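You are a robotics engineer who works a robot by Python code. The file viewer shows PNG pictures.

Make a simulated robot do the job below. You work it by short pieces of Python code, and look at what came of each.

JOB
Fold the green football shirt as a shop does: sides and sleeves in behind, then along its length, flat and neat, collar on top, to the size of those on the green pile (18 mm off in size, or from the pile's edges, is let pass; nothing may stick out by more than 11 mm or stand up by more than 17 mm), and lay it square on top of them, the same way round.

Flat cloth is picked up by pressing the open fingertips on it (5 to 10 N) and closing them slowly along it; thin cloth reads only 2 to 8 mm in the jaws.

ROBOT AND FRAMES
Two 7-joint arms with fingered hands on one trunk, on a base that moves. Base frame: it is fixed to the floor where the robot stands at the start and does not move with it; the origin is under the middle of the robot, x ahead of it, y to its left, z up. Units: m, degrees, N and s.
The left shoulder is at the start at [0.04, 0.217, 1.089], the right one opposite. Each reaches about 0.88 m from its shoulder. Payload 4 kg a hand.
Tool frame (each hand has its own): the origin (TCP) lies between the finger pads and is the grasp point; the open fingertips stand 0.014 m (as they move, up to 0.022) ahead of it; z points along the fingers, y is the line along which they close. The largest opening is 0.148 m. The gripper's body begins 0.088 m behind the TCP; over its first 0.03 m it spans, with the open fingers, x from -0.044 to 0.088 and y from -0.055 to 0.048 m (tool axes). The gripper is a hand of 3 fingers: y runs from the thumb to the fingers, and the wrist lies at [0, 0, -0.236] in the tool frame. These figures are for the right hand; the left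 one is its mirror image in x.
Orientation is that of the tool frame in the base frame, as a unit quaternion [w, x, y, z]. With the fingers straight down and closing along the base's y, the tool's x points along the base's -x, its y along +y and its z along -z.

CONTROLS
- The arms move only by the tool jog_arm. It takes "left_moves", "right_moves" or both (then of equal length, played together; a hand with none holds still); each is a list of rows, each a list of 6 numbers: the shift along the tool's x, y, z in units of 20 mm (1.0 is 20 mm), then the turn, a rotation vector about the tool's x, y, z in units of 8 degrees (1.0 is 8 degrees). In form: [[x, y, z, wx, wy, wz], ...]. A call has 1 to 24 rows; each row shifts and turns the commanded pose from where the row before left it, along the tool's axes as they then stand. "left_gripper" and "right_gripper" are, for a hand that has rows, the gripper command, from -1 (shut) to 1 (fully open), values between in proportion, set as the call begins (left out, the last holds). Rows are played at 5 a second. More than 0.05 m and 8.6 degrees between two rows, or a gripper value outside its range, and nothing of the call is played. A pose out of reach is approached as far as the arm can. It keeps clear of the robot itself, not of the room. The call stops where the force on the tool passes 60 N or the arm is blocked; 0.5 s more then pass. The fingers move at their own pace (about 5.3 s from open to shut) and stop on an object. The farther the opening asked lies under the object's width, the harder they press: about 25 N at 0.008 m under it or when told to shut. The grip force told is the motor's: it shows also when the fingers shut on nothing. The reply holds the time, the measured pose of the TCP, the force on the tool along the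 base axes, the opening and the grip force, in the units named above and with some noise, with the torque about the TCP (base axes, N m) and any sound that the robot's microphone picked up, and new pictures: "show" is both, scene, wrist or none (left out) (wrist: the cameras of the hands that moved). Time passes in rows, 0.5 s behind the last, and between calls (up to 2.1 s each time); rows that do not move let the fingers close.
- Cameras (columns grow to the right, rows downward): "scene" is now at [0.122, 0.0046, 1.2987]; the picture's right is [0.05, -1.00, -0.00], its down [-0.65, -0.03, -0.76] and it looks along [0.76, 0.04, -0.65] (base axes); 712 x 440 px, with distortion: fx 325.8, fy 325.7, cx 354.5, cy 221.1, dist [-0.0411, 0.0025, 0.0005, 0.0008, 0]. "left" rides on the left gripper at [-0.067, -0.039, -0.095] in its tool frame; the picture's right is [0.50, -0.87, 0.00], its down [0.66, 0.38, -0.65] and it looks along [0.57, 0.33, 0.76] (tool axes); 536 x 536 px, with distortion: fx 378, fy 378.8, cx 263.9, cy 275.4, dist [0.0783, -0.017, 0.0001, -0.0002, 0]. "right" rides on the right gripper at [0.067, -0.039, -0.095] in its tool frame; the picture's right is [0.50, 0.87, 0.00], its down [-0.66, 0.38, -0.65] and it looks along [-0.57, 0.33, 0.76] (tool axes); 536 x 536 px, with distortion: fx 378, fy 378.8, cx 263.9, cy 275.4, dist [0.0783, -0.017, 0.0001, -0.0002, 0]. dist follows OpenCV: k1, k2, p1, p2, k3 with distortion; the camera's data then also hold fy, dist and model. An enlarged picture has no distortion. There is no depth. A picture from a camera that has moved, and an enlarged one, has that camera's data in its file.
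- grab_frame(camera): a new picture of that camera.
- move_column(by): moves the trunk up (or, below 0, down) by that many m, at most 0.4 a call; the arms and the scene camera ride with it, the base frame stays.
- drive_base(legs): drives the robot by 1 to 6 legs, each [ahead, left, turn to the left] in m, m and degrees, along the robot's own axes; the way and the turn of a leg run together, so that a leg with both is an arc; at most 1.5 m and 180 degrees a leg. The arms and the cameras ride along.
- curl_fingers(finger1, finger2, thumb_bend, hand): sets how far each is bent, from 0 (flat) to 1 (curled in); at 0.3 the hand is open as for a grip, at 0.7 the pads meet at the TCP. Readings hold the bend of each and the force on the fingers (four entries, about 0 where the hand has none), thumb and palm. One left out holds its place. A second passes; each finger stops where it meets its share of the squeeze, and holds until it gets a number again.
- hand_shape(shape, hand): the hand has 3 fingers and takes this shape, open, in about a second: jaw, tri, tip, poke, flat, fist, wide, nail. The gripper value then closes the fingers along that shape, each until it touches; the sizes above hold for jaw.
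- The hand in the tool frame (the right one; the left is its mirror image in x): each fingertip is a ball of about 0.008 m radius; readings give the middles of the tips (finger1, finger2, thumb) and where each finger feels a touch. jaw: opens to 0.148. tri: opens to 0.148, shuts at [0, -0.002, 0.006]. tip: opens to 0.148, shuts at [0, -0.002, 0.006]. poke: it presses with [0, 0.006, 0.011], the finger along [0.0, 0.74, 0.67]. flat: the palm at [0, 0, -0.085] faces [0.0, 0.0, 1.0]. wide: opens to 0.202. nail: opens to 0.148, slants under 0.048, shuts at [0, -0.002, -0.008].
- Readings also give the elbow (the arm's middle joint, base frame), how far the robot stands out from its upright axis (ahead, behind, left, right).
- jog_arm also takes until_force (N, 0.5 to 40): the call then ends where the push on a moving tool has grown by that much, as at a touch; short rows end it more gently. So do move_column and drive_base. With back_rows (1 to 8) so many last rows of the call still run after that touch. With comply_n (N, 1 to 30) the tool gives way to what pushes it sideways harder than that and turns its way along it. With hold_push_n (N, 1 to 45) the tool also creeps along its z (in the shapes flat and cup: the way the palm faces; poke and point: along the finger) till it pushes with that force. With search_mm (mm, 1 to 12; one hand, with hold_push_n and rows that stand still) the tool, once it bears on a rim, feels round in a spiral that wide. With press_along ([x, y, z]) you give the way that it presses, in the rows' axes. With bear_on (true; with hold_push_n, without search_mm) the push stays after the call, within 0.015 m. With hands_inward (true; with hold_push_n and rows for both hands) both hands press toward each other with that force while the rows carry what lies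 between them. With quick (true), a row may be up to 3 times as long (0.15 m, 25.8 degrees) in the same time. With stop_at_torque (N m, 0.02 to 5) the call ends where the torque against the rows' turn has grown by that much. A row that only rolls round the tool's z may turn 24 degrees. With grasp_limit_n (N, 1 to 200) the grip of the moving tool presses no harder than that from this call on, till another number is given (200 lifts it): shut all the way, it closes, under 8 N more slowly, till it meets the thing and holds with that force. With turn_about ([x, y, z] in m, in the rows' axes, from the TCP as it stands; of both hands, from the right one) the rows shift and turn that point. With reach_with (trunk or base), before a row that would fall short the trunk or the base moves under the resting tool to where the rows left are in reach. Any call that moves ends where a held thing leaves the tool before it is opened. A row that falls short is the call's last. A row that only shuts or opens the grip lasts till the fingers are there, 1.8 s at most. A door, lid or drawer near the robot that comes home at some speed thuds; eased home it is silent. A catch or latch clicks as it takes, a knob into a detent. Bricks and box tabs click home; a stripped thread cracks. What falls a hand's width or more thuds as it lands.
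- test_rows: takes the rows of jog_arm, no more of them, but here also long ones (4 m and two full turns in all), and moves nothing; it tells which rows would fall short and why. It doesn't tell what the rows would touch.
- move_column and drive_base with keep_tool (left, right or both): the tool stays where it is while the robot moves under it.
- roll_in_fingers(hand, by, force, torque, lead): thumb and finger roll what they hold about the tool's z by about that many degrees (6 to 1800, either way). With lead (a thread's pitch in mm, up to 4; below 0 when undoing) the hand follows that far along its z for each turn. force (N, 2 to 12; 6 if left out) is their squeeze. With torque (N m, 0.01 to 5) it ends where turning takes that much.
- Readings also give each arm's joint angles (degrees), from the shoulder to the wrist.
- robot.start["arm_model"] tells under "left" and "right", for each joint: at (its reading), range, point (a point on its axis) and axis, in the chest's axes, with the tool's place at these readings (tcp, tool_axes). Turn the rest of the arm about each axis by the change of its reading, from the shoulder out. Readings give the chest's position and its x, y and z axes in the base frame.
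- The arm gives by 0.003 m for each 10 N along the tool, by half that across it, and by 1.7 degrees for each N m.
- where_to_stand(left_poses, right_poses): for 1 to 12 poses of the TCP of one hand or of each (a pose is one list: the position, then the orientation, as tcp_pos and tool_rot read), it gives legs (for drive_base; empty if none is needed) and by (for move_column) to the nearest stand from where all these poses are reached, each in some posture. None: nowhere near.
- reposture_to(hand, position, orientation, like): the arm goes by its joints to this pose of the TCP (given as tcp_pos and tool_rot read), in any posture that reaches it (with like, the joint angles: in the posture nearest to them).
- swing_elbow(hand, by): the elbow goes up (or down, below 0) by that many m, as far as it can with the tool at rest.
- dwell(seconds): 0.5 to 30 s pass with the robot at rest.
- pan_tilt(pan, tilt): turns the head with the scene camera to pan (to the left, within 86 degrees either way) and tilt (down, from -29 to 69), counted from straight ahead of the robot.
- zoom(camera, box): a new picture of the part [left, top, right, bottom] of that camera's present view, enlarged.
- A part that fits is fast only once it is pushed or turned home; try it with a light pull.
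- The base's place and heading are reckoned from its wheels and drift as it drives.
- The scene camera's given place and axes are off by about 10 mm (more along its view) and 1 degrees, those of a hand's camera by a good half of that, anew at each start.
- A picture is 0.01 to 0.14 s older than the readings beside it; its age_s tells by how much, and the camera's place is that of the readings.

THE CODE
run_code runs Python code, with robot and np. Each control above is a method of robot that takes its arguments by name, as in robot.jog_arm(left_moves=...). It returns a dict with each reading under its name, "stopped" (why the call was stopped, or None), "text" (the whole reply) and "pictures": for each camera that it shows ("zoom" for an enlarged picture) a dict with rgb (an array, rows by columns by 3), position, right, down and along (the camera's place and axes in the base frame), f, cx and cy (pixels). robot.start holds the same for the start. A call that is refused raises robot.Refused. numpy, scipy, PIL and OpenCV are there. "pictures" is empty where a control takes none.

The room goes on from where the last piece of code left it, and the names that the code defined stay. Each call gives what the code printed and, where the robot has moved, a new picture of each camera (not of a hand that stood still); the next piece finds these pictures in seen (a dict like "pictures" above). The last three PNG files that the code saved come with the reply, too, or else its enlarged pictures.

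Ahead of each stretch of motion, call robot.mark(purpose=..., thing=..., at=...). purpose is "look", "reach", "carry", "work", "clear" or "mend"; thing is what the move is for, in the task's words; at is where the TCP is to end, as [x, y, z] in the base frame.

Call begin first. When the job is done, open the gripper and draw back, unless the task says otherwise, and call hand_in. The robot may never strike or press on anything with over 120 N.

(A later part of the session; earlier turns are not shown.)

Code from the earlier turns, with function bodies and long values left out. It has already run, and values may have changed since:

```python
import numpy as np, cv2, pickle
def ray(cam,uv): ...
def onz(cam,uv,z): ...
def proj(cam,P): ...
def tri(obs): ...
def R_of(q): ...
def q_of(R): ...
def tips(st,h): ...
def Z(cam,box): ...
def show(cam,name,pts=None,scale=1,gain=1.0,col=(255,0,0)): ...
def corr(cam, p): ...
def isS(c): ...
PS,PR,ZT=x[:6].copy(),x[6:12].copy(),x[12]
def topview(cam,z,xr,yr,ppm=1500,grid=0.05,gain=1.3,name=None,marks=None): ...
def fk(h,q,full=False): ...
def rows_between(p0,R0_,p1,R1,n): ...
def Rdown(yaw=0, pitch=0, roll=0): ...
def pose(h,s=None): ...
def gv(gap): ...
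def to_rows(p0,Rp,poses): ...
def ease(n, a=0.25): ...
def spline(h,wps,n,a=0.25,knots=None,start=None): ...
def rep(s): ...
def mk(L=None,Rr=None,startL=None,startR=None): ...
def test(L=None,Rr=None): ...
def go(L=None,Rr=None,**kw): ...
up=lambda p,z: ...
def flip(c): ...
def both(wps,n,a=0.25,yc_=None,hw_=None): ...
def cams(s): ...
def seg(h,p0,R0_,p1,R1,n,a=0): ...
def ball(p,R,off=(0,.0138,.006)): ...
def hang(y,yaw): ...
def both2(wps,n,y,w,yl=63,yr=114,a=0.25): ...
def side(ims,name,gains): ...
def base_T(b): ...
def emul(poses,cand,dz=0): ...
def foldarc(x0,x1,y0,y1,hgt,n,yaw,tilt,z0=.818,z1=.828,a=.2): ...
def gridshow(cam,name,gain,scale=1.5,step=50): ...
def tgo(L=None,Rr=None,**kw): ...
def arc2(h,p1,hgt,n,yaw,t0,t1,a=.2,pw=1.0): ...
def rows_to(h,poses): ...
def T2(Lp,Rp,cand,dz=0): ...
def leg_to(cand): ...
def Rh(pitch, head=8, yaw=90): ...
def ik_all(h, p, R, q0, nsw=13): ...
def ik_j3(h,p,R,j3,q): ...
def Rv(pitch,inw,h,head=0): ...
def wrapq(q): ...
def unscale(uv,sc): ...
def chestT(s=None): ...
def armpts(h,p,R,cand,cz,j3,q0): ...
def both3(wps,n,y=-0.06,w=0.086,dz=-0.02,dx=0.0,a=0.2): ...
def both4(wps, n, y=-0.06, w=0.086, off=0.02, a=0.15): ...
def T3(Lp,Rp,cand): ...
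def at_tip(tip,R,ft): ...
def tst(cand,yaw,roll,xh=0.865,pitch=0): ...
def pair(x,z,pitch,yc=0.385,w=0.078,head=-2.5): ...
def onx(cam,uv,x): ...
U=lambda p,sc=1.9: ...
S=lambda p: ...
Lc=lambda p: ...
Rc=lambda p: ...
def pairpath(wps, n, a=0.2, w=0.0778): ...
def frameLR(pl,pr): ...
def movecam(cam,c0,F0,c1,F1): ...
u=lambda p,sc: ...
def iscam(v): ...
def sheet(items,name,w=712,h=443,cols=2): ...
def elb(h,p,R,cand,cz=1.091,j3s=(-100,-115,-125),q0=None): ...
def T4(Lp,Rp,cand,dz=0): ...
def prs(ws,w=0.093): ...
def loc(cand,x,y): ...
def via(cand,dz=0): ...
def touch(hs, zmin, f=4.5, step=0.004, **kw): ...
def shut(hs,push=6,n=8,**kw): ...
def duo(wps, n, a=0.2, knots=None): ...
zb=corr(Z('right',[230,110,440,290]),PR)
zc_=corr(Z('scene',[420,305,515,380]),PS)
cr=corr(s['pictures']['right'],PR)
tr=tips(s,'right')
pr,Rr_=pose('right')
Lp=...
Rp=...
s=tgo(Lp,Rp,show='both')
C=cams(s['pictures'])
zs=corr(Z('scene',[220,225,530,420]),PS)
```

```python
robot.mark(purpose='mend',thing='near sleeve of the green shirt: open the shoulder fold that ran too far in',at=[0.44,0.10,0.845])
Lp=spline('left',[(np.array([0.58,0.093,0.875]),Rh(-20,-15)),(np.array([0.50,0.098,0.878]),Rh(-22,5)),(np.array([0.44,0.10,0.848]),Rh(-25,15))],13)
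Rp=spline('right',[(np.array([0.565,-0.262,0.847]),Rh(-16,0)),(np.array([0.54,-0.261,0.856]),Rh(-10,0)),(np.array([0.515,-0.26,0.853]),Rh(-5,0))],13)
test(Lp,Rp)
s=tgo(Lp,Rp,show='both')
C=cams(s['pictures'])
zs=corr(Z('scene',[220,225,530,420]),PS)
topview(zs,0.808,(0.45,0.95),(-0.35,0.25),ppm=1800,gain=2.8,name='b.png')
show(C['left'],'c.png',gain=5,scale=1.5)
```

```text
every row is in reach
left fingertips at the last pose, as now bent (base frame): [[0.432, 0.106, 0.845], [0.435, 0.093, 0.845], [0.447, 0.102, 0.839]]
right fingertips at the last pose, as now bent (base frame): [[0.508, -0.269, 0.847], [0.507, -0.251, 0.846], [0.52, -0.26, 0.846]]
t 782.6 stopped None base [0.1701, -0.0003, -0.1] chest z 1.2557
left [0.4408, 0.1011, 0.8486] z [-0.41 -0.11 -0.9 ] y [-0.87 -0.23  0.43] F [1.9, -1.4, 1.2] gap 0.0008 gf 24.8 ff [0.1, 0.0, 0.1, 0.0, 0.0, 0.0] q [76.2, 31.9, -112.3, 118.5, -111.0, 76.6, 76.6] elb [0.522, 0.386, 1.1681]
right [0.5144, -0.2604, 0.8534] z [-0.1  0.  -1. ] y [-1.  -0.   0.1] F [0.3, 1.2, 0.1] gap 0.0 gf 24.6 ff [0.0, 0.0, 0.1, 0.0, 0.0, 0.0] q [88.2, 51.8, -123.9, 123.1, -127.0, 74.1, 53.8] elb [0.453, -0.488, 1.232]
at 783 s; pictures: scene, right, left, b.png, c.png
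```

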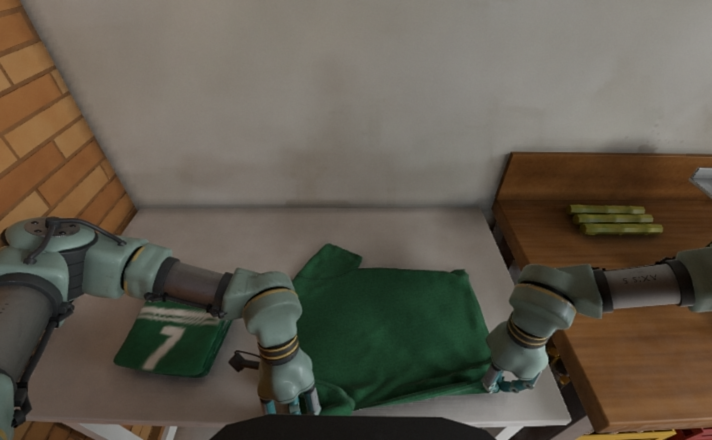

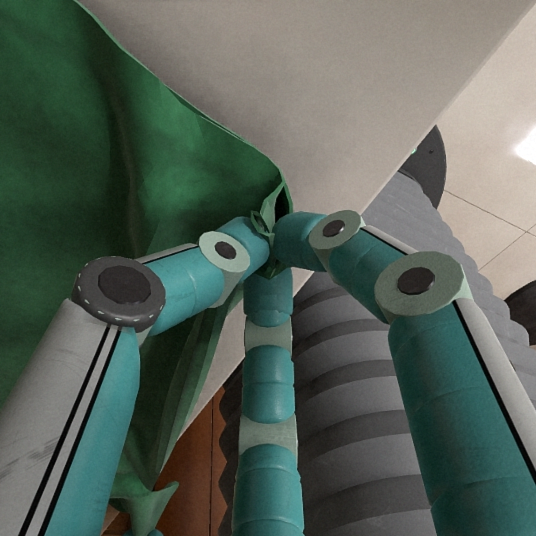

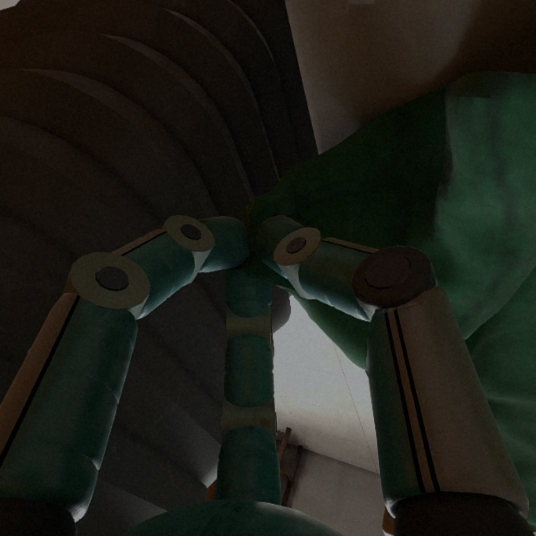

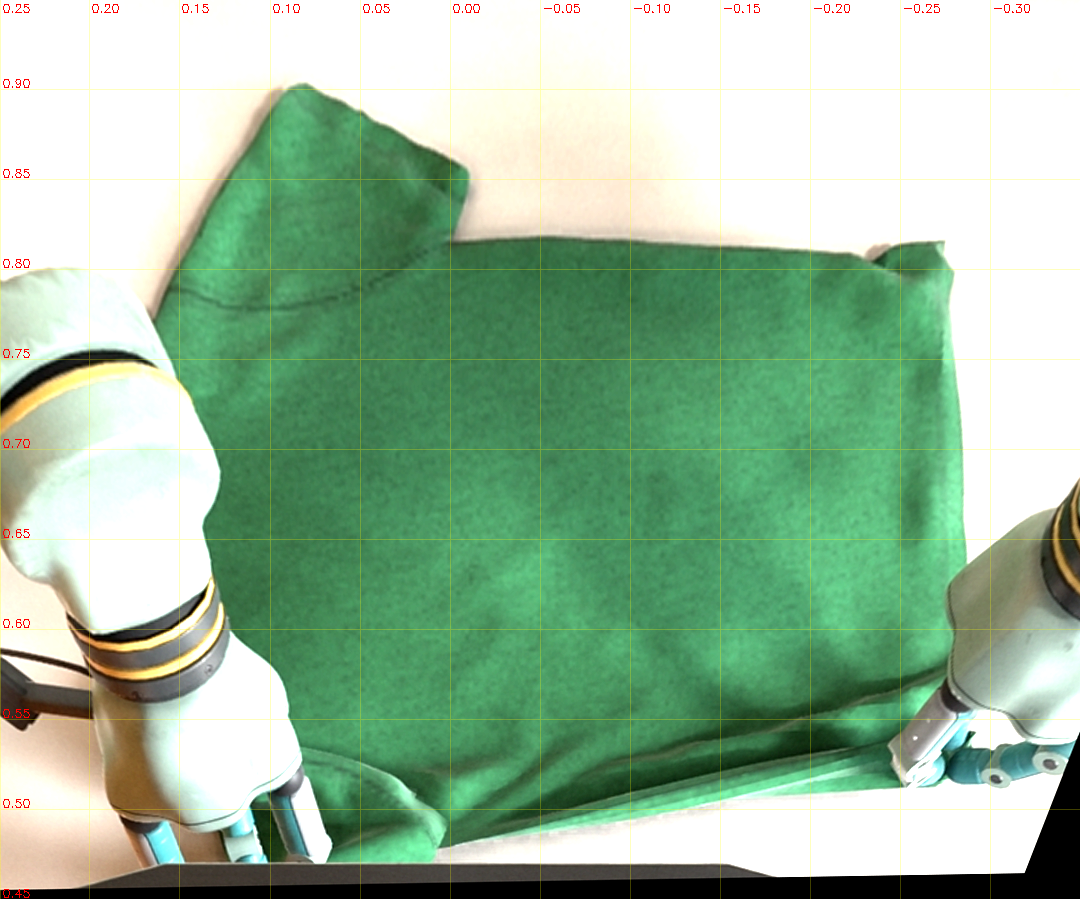

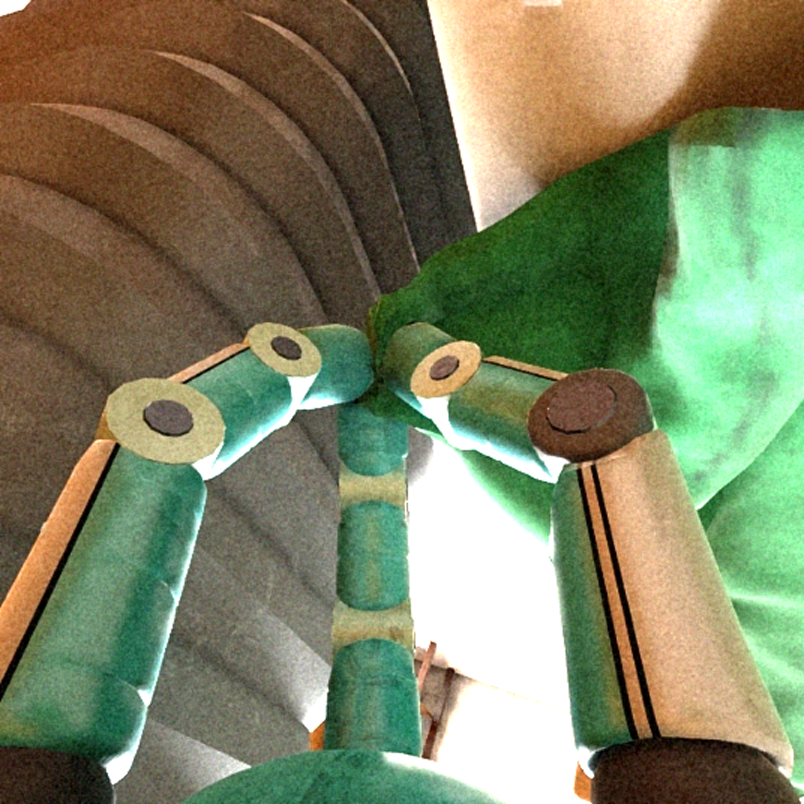

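```python
Lp=spline('left',[(np.array([0.412,0.106,0.833]),Rh(-28,15))],3,a=0)
test(Lp,None)
s=tgo(Lp,None,show='both')
C=cams(s['pictures'])
show(C['left'],'c.png',gain=5,scale=1.5)
zr2=corr(Z('right',[60,400,260,536]),PR);show(zr2,'a.png',gain=2.6,scale=1.5)
zs=corr(Z('scene',[220,225,530,420]),PS)
topview(zs,0.808,(0.45,0.95),(-0.35,0.25),ppm=1800,gain=2.8,name='b.png')
```

```text
every row is in reach
left fingertips at the last pose, as now bent (base frame): [[0.404, 0.111, 0.83], [0.406, 0.098, 0.83], [0.417, 0.107, 0.823]]
t 783.7 stopped None base [0.1701, -0.0003, -0.1] chest z 1.2557
left [0.4115, 0.1055, 0.8332] z [-0.45 -0.13 -0.88] y [-0.85 -0.23  0.47] F [2.3, -2.0, 1.2] gap 0.0008 gf 25.5 ff [0.1, 0.0, 0.1, 0.0, 0.0, 0.0] q [72.5, 33.4, -113.0, 120.0, -112.2, 74.6, 77.9] elb [0.511, 0.395, 1.149]
right [0.5143, -0.2602, 0.8534] z [-0.1  0.  -1. ] y [-1.  -0.   0.1] F [0.1, 1.9, 0.0] gap 0.0 gf 25.7 ff [0.0, 0.0, 0.1, 0.1, 0.0, 0.0] q [88.2, 51.7, -123.9, 123.1, -126.9, 74.1, 53.7] elb [0.453, -0.488, 1.232]
at 784 s; pictures: scene, left, c.png, a.png, b.png
```

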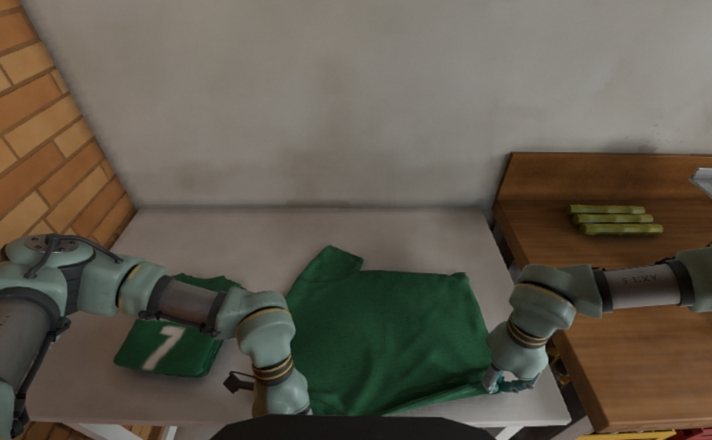

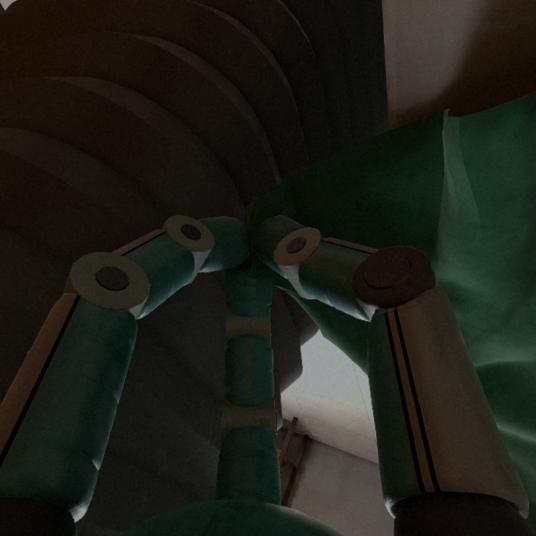

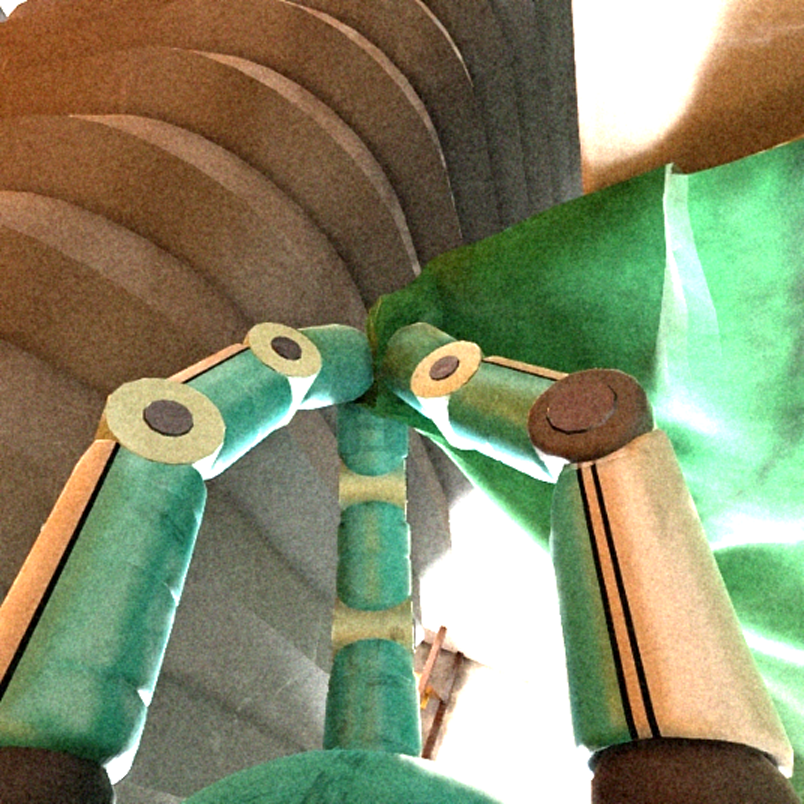

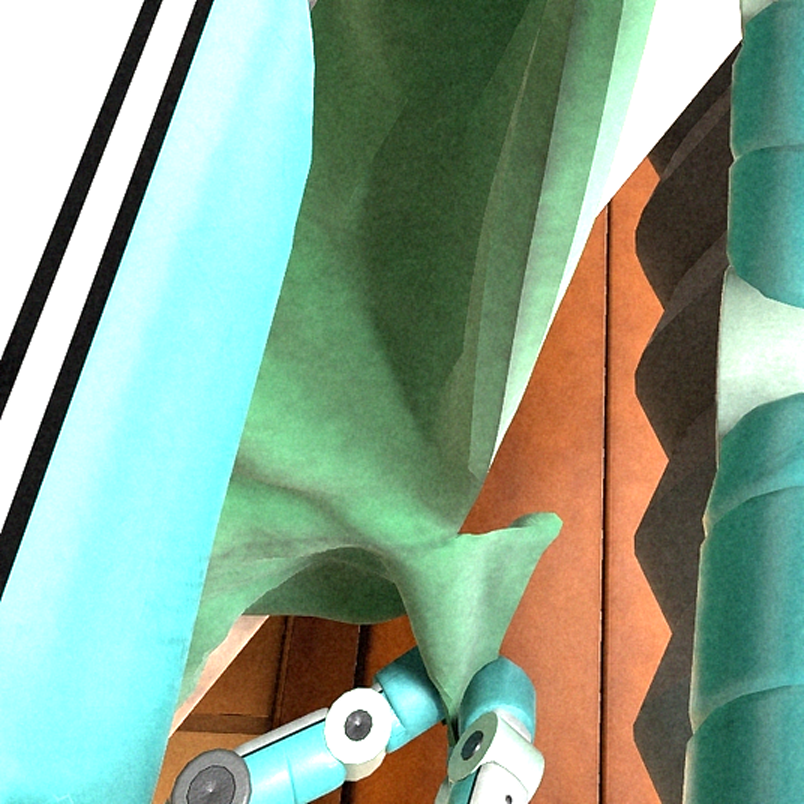

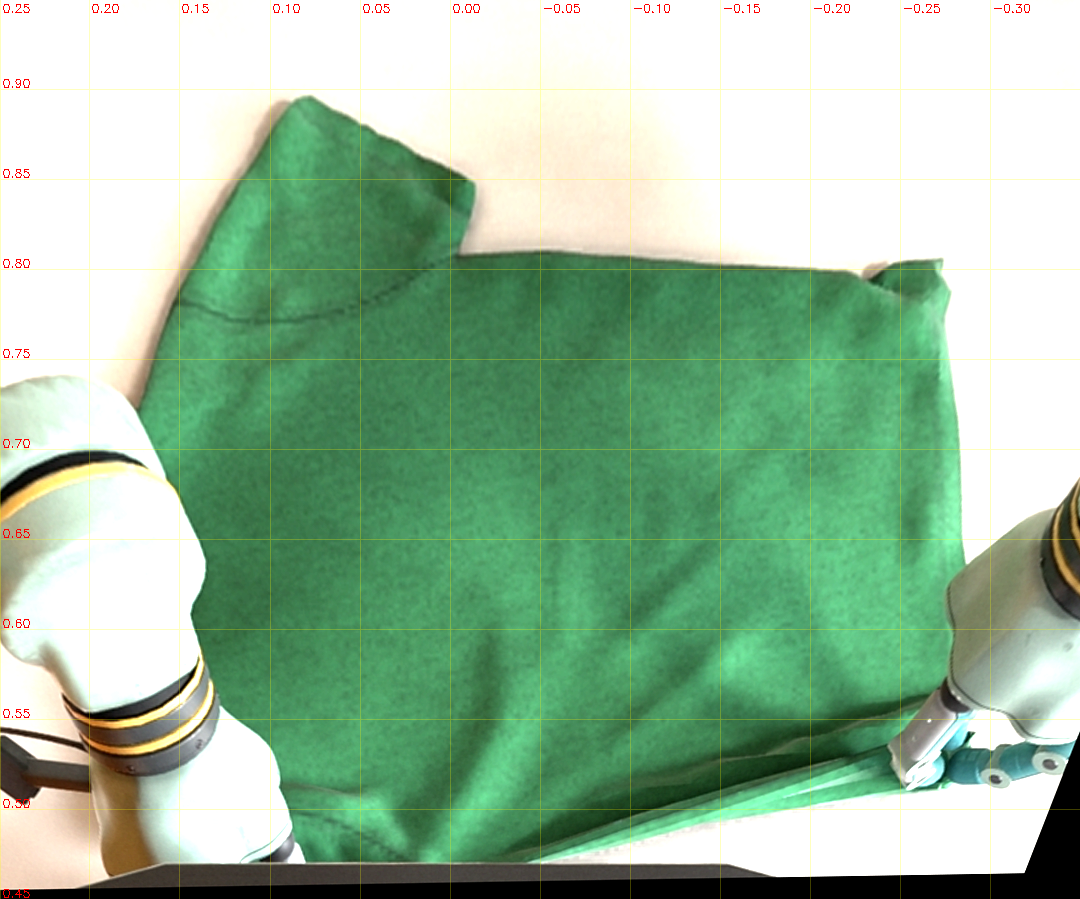

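```python
robot.mark(purpose='work',thing='fold the near side and sleeve of the green shirt in behind',at=[0.65,0.088,0.83])
Lp=spline('left',[(np.array([0.455,0.10,0.858]),Rh(-24,10)),(np.array([0.53,0.095,0.868]),Rh(-22,-5)),(np.array([0.60,0.09,0.855]),Rh(-20,-20)),(np.array([0.64,0.088,0.835]),Rh(-20,-30))],15)
Rp=spline('right',[(np.array([0.52,-0.261,0.853]),Rh(-8,0)),(np.array([0.537,-0.262,0.85]),Rh(-12,0)),(np.array([0.558,-0.263,0.84]),Rh(-17,0)),(np.array([0.57,-0.263,0.831]),Rh(-20,0))],15)
s=tgo(Lp,Rp,show='both')
C=cams(s['pictures'])
zs=corr(Z('scene',[220,225,530,420]),PS)
show(zs,'a.png',gain=2.8,scale=1.6)
topview(zs,0.808,(0.45,0.95),(-0.35,0.25),ppm=1800,gain=2.8,name='b.png')
```

```text
t 787.3 stopped None base [0.1701, -0.0003, -0.1] chest z 1.2561
left [0.6404, 0.0867, 0.8341] z [-0.3   0.17 -0.94] y [-0.81  0.47  0.34] F [0.1, 0.3, 1.1] gap 0.0008 gf 25.0 ff [0.0, 0.0, 0.0, 0.1, 0.0, 0.0] q [84.0, 8.6, -120.7, 71.2, -100.9, 89.7, 2.2] elb [0.57, 0.245, 1.203]
right [0.5705, -0.2635, 0.8315] z [-0.34 -0.   -0.94] y [-0.94  0.    0.34] F [-1.8, 0.7, -0.4] gap 0.0 gf 25.4 ff [0.0, 0.0, 0.0, 0.0, 0.1, 0.0] q [85.9, 40.9, -122.9, 95.3, -102.3, 78.8, 26.7] elb [0.499, -0.436, 1.22]
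at 787 s; pictures: scene, right, left, a.png, b.png
```

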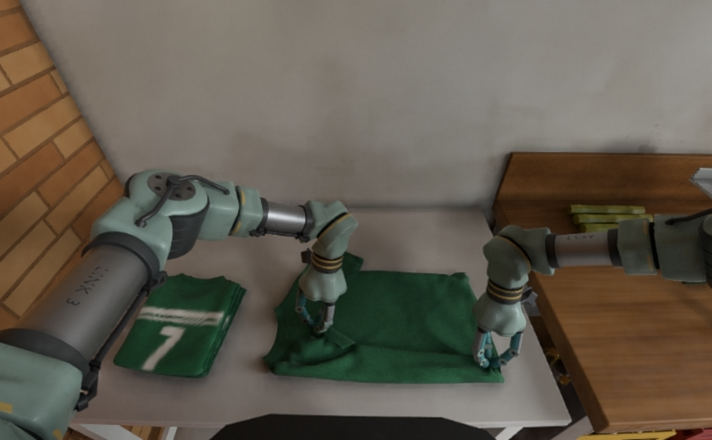

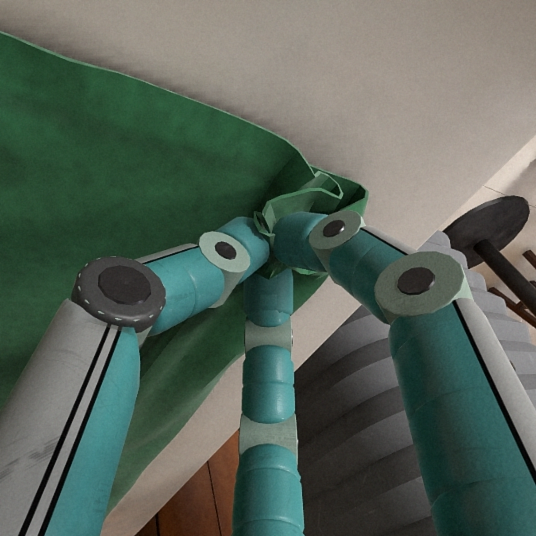

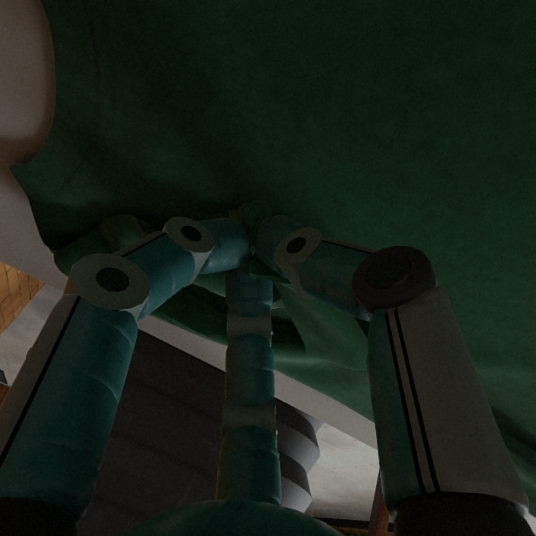

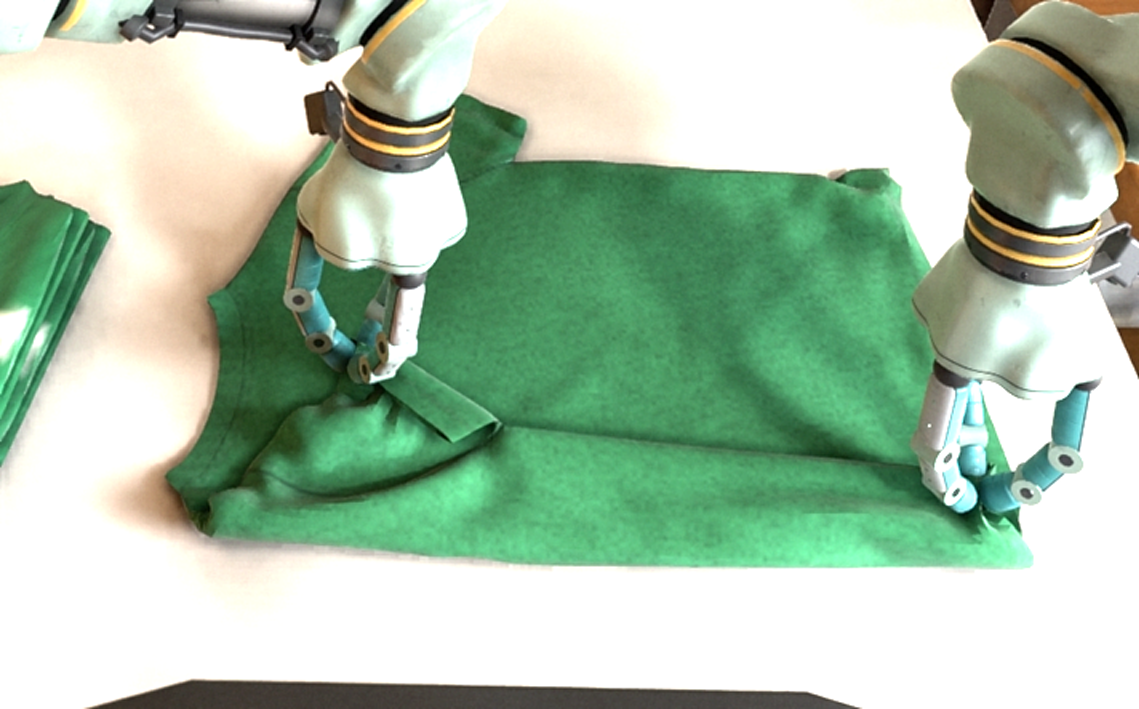

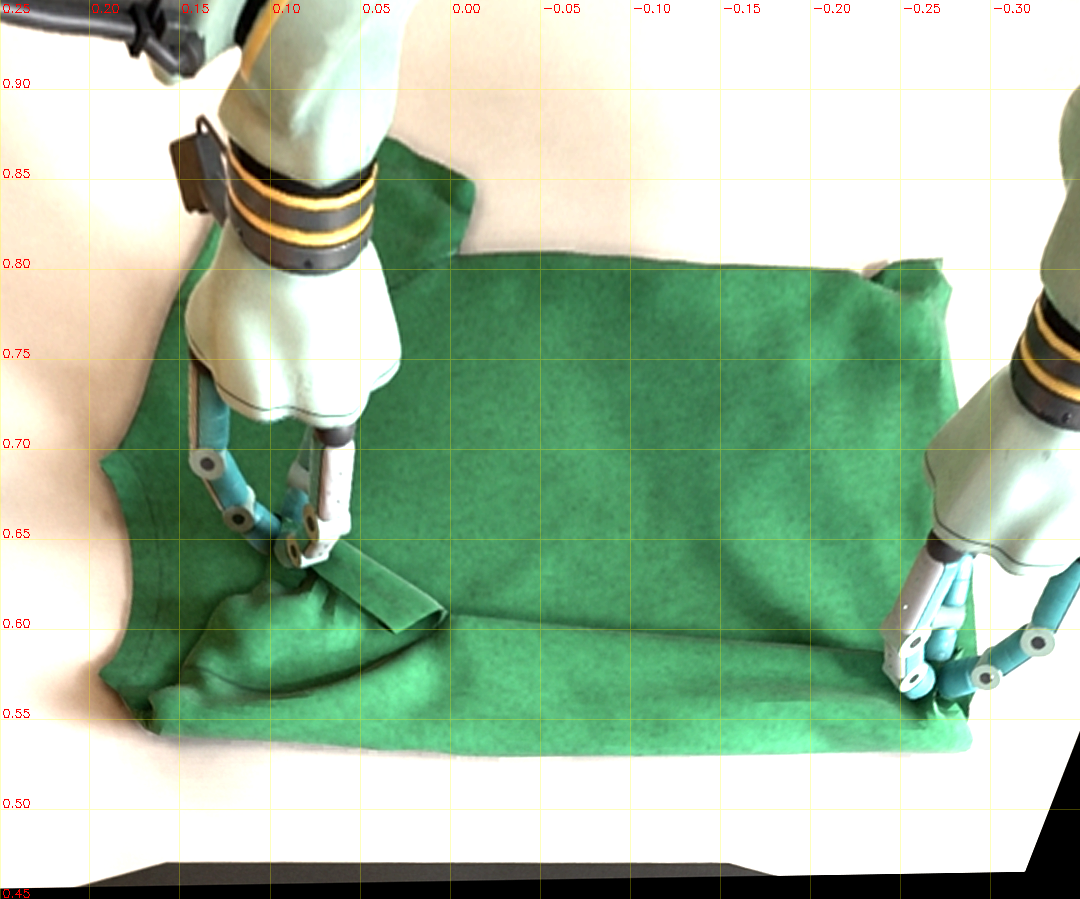

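```python
s=tgo(spline('left',[(np.array([0.652,0.096,0.831]),Rh(-24,-30))],3,a=0),None)
pl,Rl=pose('left');pr,Rr_=pose('right')
robot.mark(purpose='reach',thing='far sleeve and far hem corner of the green shirt',at=[0.868,0.075,0.817])
Lp=[(pl,Rl)]*3+spline('left',[(pl+[0.012,-0.005,0.025],Rl),(np.array([0.77,0.09,0.94]),Rh(0,-20))],10,a=0.3)
Rp=[(pr,Rr_)]*3+spline('right',[(pr+[0.012,0,0.025],Rr_),(np.array([0.72,-0.265,0.93]),Rh(-5,0))],10,a=0.3)
s=tgo(Lp,Rp,left_gripper=gv(0.034),right_gripper=gv(0.03),show='both')
C=cams(s['pictures'])
zs=corr(Z('scene',[220,225,530,420]),PS)
show(zs,'a.png',gain=2.8,scale=1.6)
topview(zs,0.808,(0.45,0.95),(-0.35,0.25),ppm=1800,gain=2.8,name='b.png')
```

```text
t 788.7 stopped None base [0.1701, -0.0003, -0.1] chest z 1.2561
left [0.6522, 0.0954, 0.8314] z [-0.35  0.2  -0.92] y [-0.79  0.46  0.4 ] F [0.2, -0.5, 1.4] gap 0.0008 gf 24.7 ff [0.0, 0.0, 0.0, 0.1, 0.0, 0.1] q [83.0, 5.7, -122.6, 62.1, -98.4, 94.5, -6.9] elb [0.57, 0.228, 1.196]
right [0.5708, -0.2634, 0.8315] z [-0.34 -0.   -0.94] y [-0.94  0.    0.34] F [-1.9, 0.9, -0.2] gap 0.0 gf 25.0 ff [0.1, 0.0, 0.0, 0.0, 0.0, 0.0] q [85.9, 40.9, -122.9, 95.3, -102.3, 78.8, 26.7] elb [0.499, -0.436, 1.22]
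t 792.4 stopped None base [0.1701, -0.0003, -0.1] chest z 1.2561
left [0.7699, 0.091, 0.9395] z [-0.    0.01 -1.  ] y [-0.94  0.34  0.01] F [0.4, -1.2, 0.2] gap 0.0362 gf 0.0 ff [0.0, 0.0, 0.1, 0.1, 0.0, 0.1] q [93.3, 13.1, -114.0, 65.6, -101.4, 83.8, 5.7] elb [0.571, 0.272, 1.266]
right [0.7198, -0.2646, 0.9302] z [-0.09  0.   -1.  ] y [-1.    0.    0.09] F [-0.7, 0.1, 0.3] gap 0.0324 gf 0.1 ff [0.1, 0.0, 0.1, 0.0, 0.1, 0.0] q [95.8, 35.9, -118.2, 79.8, -101.0, 83.3, 15.6] elb [0.519, -0.409, 1.274]
at 792 s; pictures: scene, right, left, a.png, b.png
```

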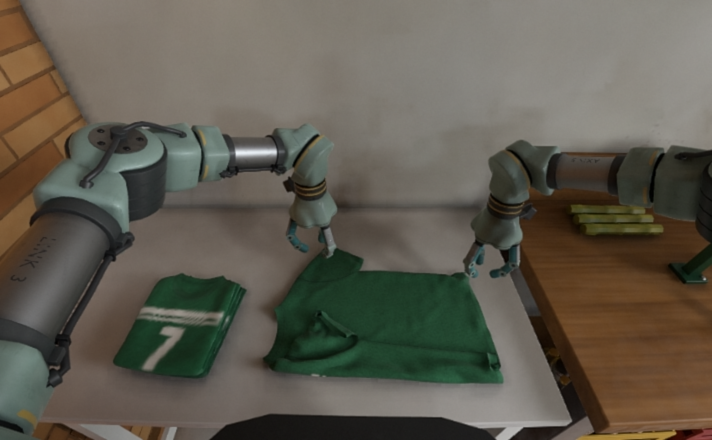

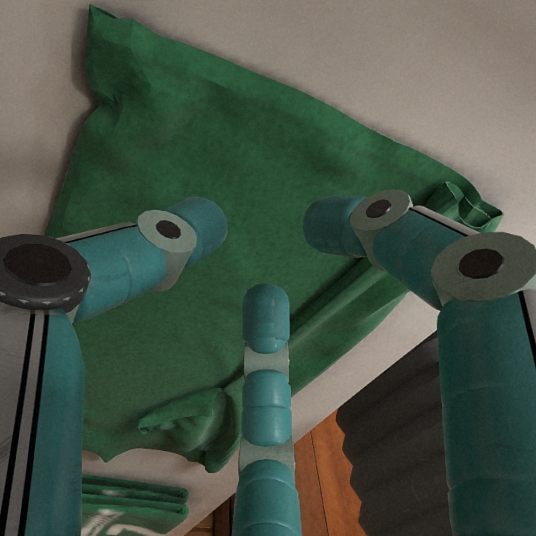

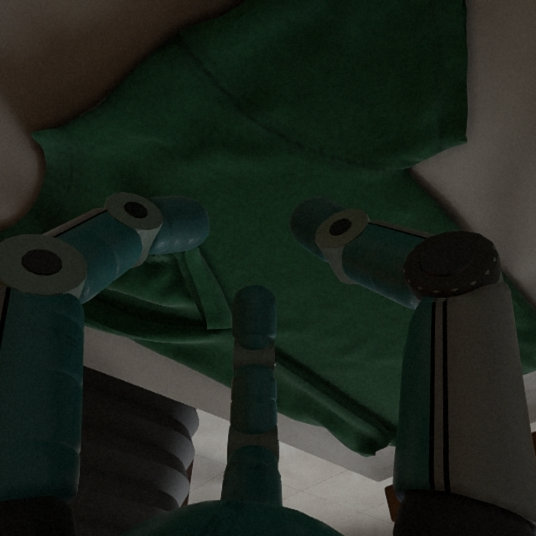

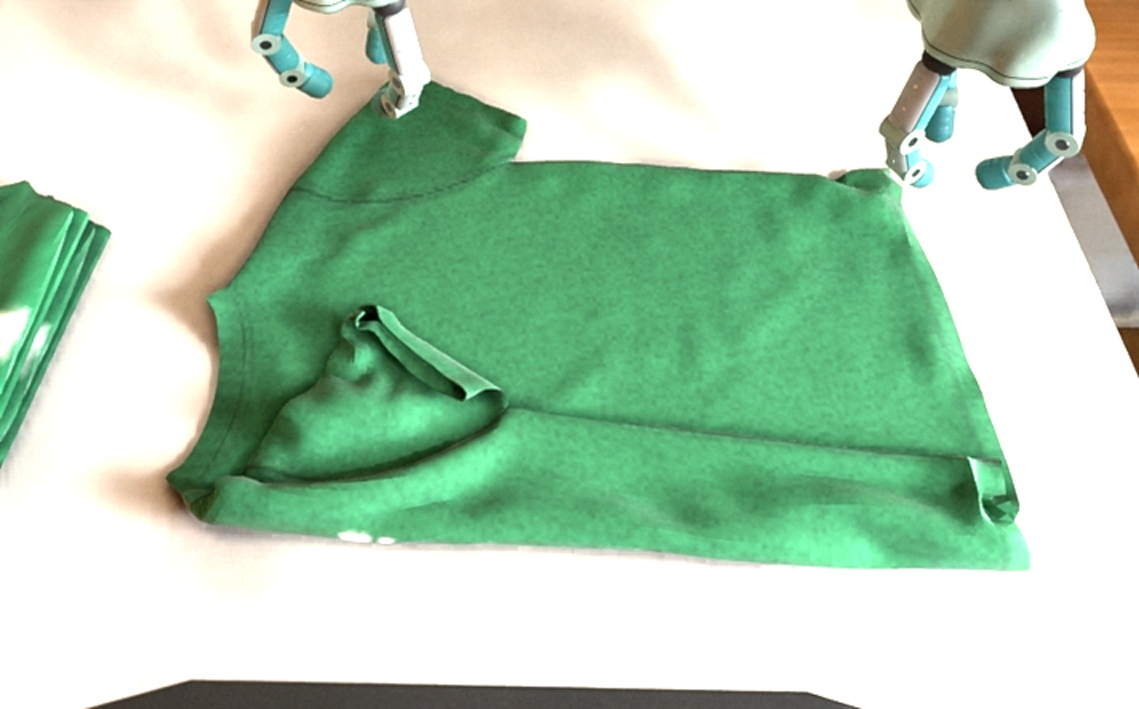

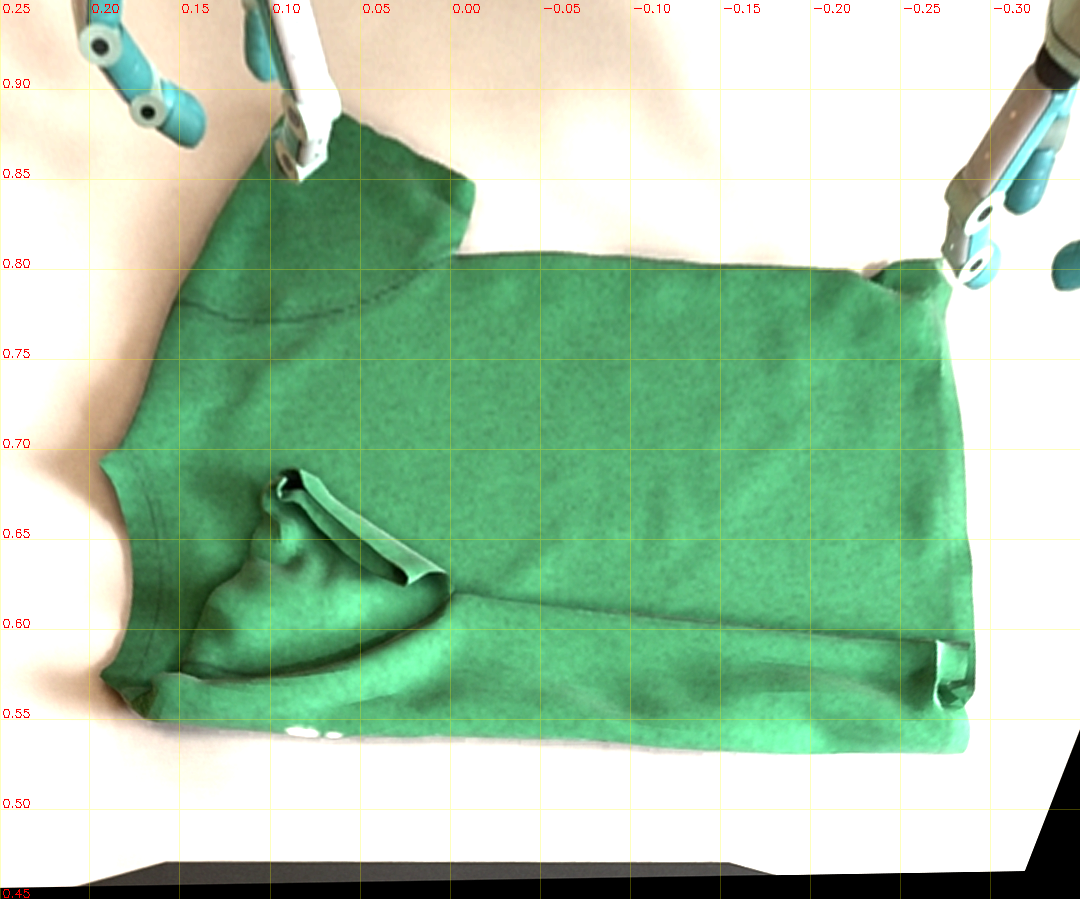

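```python
zb=corr(Z('right',[50,0,200,150]),PR);show(zb,'a.png',gain=2.6,scale=1.4)
topview(C['right'],0.805,(0.70,0.84),(-0.31,-0.15),ppm=5000,grid=0.02,gain=2.6,name='b.png')
topview(C['left'],0.805,(0.74,0.92),(-0.05,0.19),ppm=4000,grid=0.02,gain=5,name='c.png')
for cand,dz in [((0.18,-0.08,-10),0),((0.18,-0.08,-10),-0.08),((0.18,-0.06,-8),-0.1),((0.18,-0.10,-10),-0.1)]:
    Lp=[(np.array([0.80,0.07,0.92]),Rh(0,-25)),(np.array([0.866,0.065,0.816]),Rh(-3,-27)),(np.array([0.74,0.07,0.87]),Rh(10,0)),(np.array([0.61,0.07,0.835]),Rh(22,22))]
    Rp=[(np.array([0.75,-0.25,0.92]),Rh(0,0)),(np.array([0.785,-0.25,0.816]),Rh(-3,0)),(np.array([0.72,-0.25,0.855]),Rh(10,0)),(np.array([0.67,-0.25,0.83]),Rh(22,0))]
    print(cand,dz,T4(Lp,Rp,cand,dz))
    Lp,Rp=prs([via(cand,-0.1),(0.62,-0.275,0.88,-5,-92),(0.62,-0.275,0.815,-5,-92),(0.62,-0.2,0.92,0,-92),(0.625,-0.08,0.95,10,-92),(0.63,0.0,0.93,15,-92)],w=0.072)
    print('    hem',T4(Lp,Rp,cand,dz))
```

```text
(0.18, -0.08, -10) 0 left hand would fall short: row 2 (row 2: the arm is stretched; short by 0.011 m and 0.0 degrees) | right hand would fall short: row 2 (row 2: the arm is stretched; short by 0.005 m and 0.0 degrees) | 
    hem every row is in reach | 
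(0.18, -0.08, -10) -0.08 every row is in reach | 
    hem every row is in reach | 
(0.18, -0.06, -8) -0.1 every row is in reach | 
    hem every row is in reach | 
(0.18, -0.1, -10) -0.1 every row is in reach | 
    hem every row is in reach |
at 792 s; pictures: scene, a.png, b.png, c.png
```

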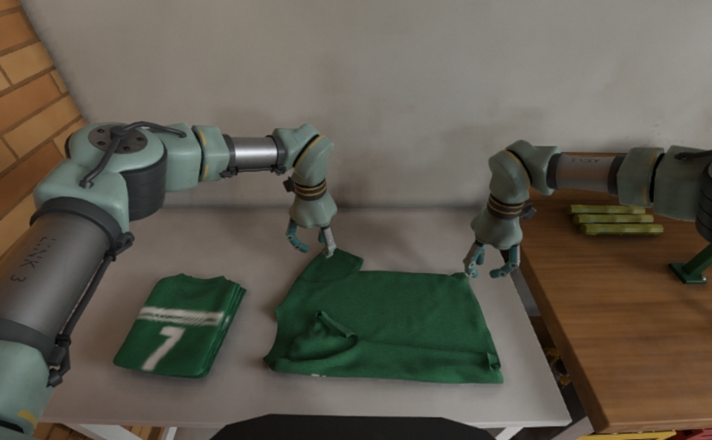

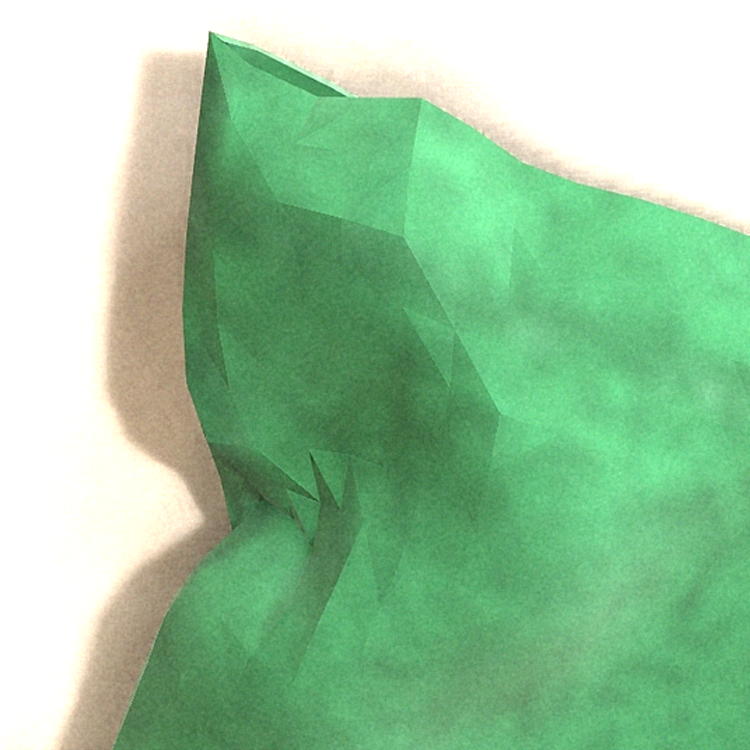

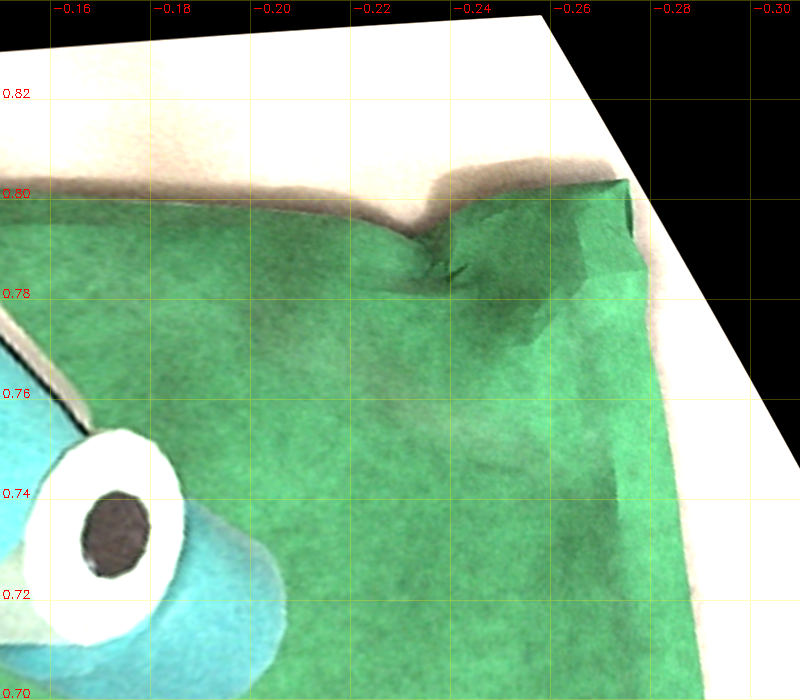

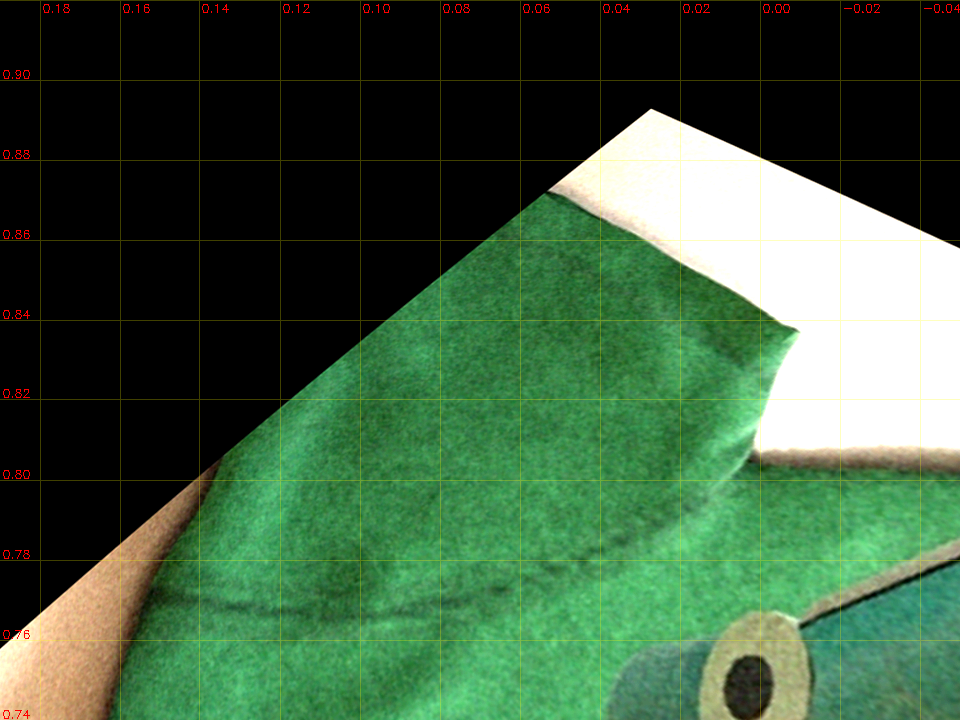

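```python
s=rep(robot.drive_base(legs=[leg_to((0.18,-0.07,-9))],keep_tool='both'))
Lp=spline('left',[(np.array([0.838,0.068,0.935]),Rh(0,-26))],5)
Rp=spline('right',[(np.array([0.765,-0.256,0.935]),Rh(-2,0))],5)
s=tgo(Lp,Rp)
s=rep(robot.move_column(by=-0.08))
Lp=spline('left',[(np.array([0.861,0.066,0.85]),Rh(-3,-27))],3,a=0)
Rp=spline('right',[(np.array([0.785,-0.254,0.85]),Rh(-3,0))],3,a=0)
s=tgo(Lp,Rp,show='both')
C=cams(s['pictures'])
tl=tips(s,'left');tr=tips(s,'right')
show(C['right'],'b.png',gain=2.4,scale=1.5,pts=[up(t,0.805) for t in tr])
show(C['left'],'c.png',gain=5,scale=1.5,pts=[up(t,0.805) for t in tl])
zs=corr(Z('scene',[130,190,500,400]),PS)
topview(zs,0.808,(0.45,0.95),(-0.35,0.25),ppm=1800,gain=2.8,name='a.png')
```

```text
t 794.7 stopped None base [0.1757, -0.0689, -9.0] chest z 1.2561
left [0.7708, 0.0918, 0.9393] z [-0.  0. -1.] y [-0.94  0.35  0.  ] F [0.6, -1.4, 0.2] gap 0.0362 gf 0.1 ff [0.0, 0.0, 0.0, 0.0, 0.1, 0.0] q [96.6, 36.4, -116.7, 84.3, -105.1, 80.5, 11.0] elb [0.589, 0.283, 1.279]
right [0.7206, -0.2634, 0.9299] z [-0.09 -0.   -1.  ] y [-1.    0.    0.09] F [0.1, 0.0, 0.0] gap 0.0324 gf 0.0 ff [0.0, 0.0, 0.1, 0.1, 0.1, 0.1] q [93.4, 16.3, -115.0, 71.8, -100.4, 85.6, 17.9] elb [0.527, -0.421, 1.265]
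t 797.0 stopped None base [0.1758, -0.0689, -9.0] chest z 1.2561
left [0.838, 0.0667, 0.9354] z [-0.  0. -1.] y [-0.9   0.44  0.  ] F [0.1, -1.2, 0.5] gap 0.0362 gf 0.1 ff [0.0, 0.1, 0.1, 0.1, 0.1, 0.0] q [92.8, 25.5, -115.4, 59.8, -99.3, 83.5, -9.5] elb [0.611, 0.216, 1.261]
right [0.7647, -0.2577, 0.9344] z [-0.04 -0.01 -1.  ] y [-1.    0.    0.04] F [-0.7, 0.5, 0.8] gap 0.0324 gf 0.0 ff [0.2, 0.0, 0.0, 0.0, 0.0, 0.0] q [92.3, 11.3, -114.4, 59.9, -99.5, 85.8, 11.6] elb [0.537, -0.391, 1.259]
t 798.6 stopped None base [0.1758, -0.0689, -9.0] chest z 1.1742
left [0.8376, 0.0664, 0.8558] z [-0.  0. -1.] y [-0.9   0.43  0.  ] F [0.6, -1.2, 0.6] gap 0.0362 gf 0.1 ff [0.0, 0.0, 0.0, 0.1, 0.0, 0.1] q [93.1, 25.4, -115.6, 59.9, -99.1, 83.6, -9.5] elb [0.611, 0.215, 1.18]
right [0.7638, -0.2577, 0.8554] z [-0.03 -0.   -1.  ] y [-1.    0.    0.03] F [0.1, 0.4, 1.1] gap 0.0324 gf 0.0 ff [0.1, 0.1, 0.0, 0.1, 0.0, 0.1] q [92.6, 11.5, -114.2, 60.4, -99.6, 86.0, 11.7] elb [0.536, -0.392, 1.179]
t 800.6 stopped None base [0.1758, -0.0689, -9.0] chest z 1.1744
left [0.8609, 0.0654, 0.8494] z [-0.05  0.02 -1.  ] y [-0.89  0.46  0.05] F [0.8, -1.0, 0.5] gap 0.0362 gf 0.1 ff [0.1, 0.1, 0.0, 0.0, 0.1, 0.0] q [90.0, 17.8, -116.6, 41.2, -95.9, 90.0, -24.7] elb [0.618, 0.167, 1.161]
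right [0.7859, -0.2535, 0.8481] z [-0.05  0.   -1.  ] y [-1.   -0.    0.05] F [-0.4, 0.0, 0.9] gap 0.0324 gf 0.2 ff [0.0, 0.1, 0.0, 0.1, 0.1, 0.0] q [90.0, 6.1, -114.4, 46.7, -97.3, 89.1, 2.1] elb [0.544, -0.358, 1.163]
at 801 s; pictures: scene, right, left, b.png, c.png, a.png
```

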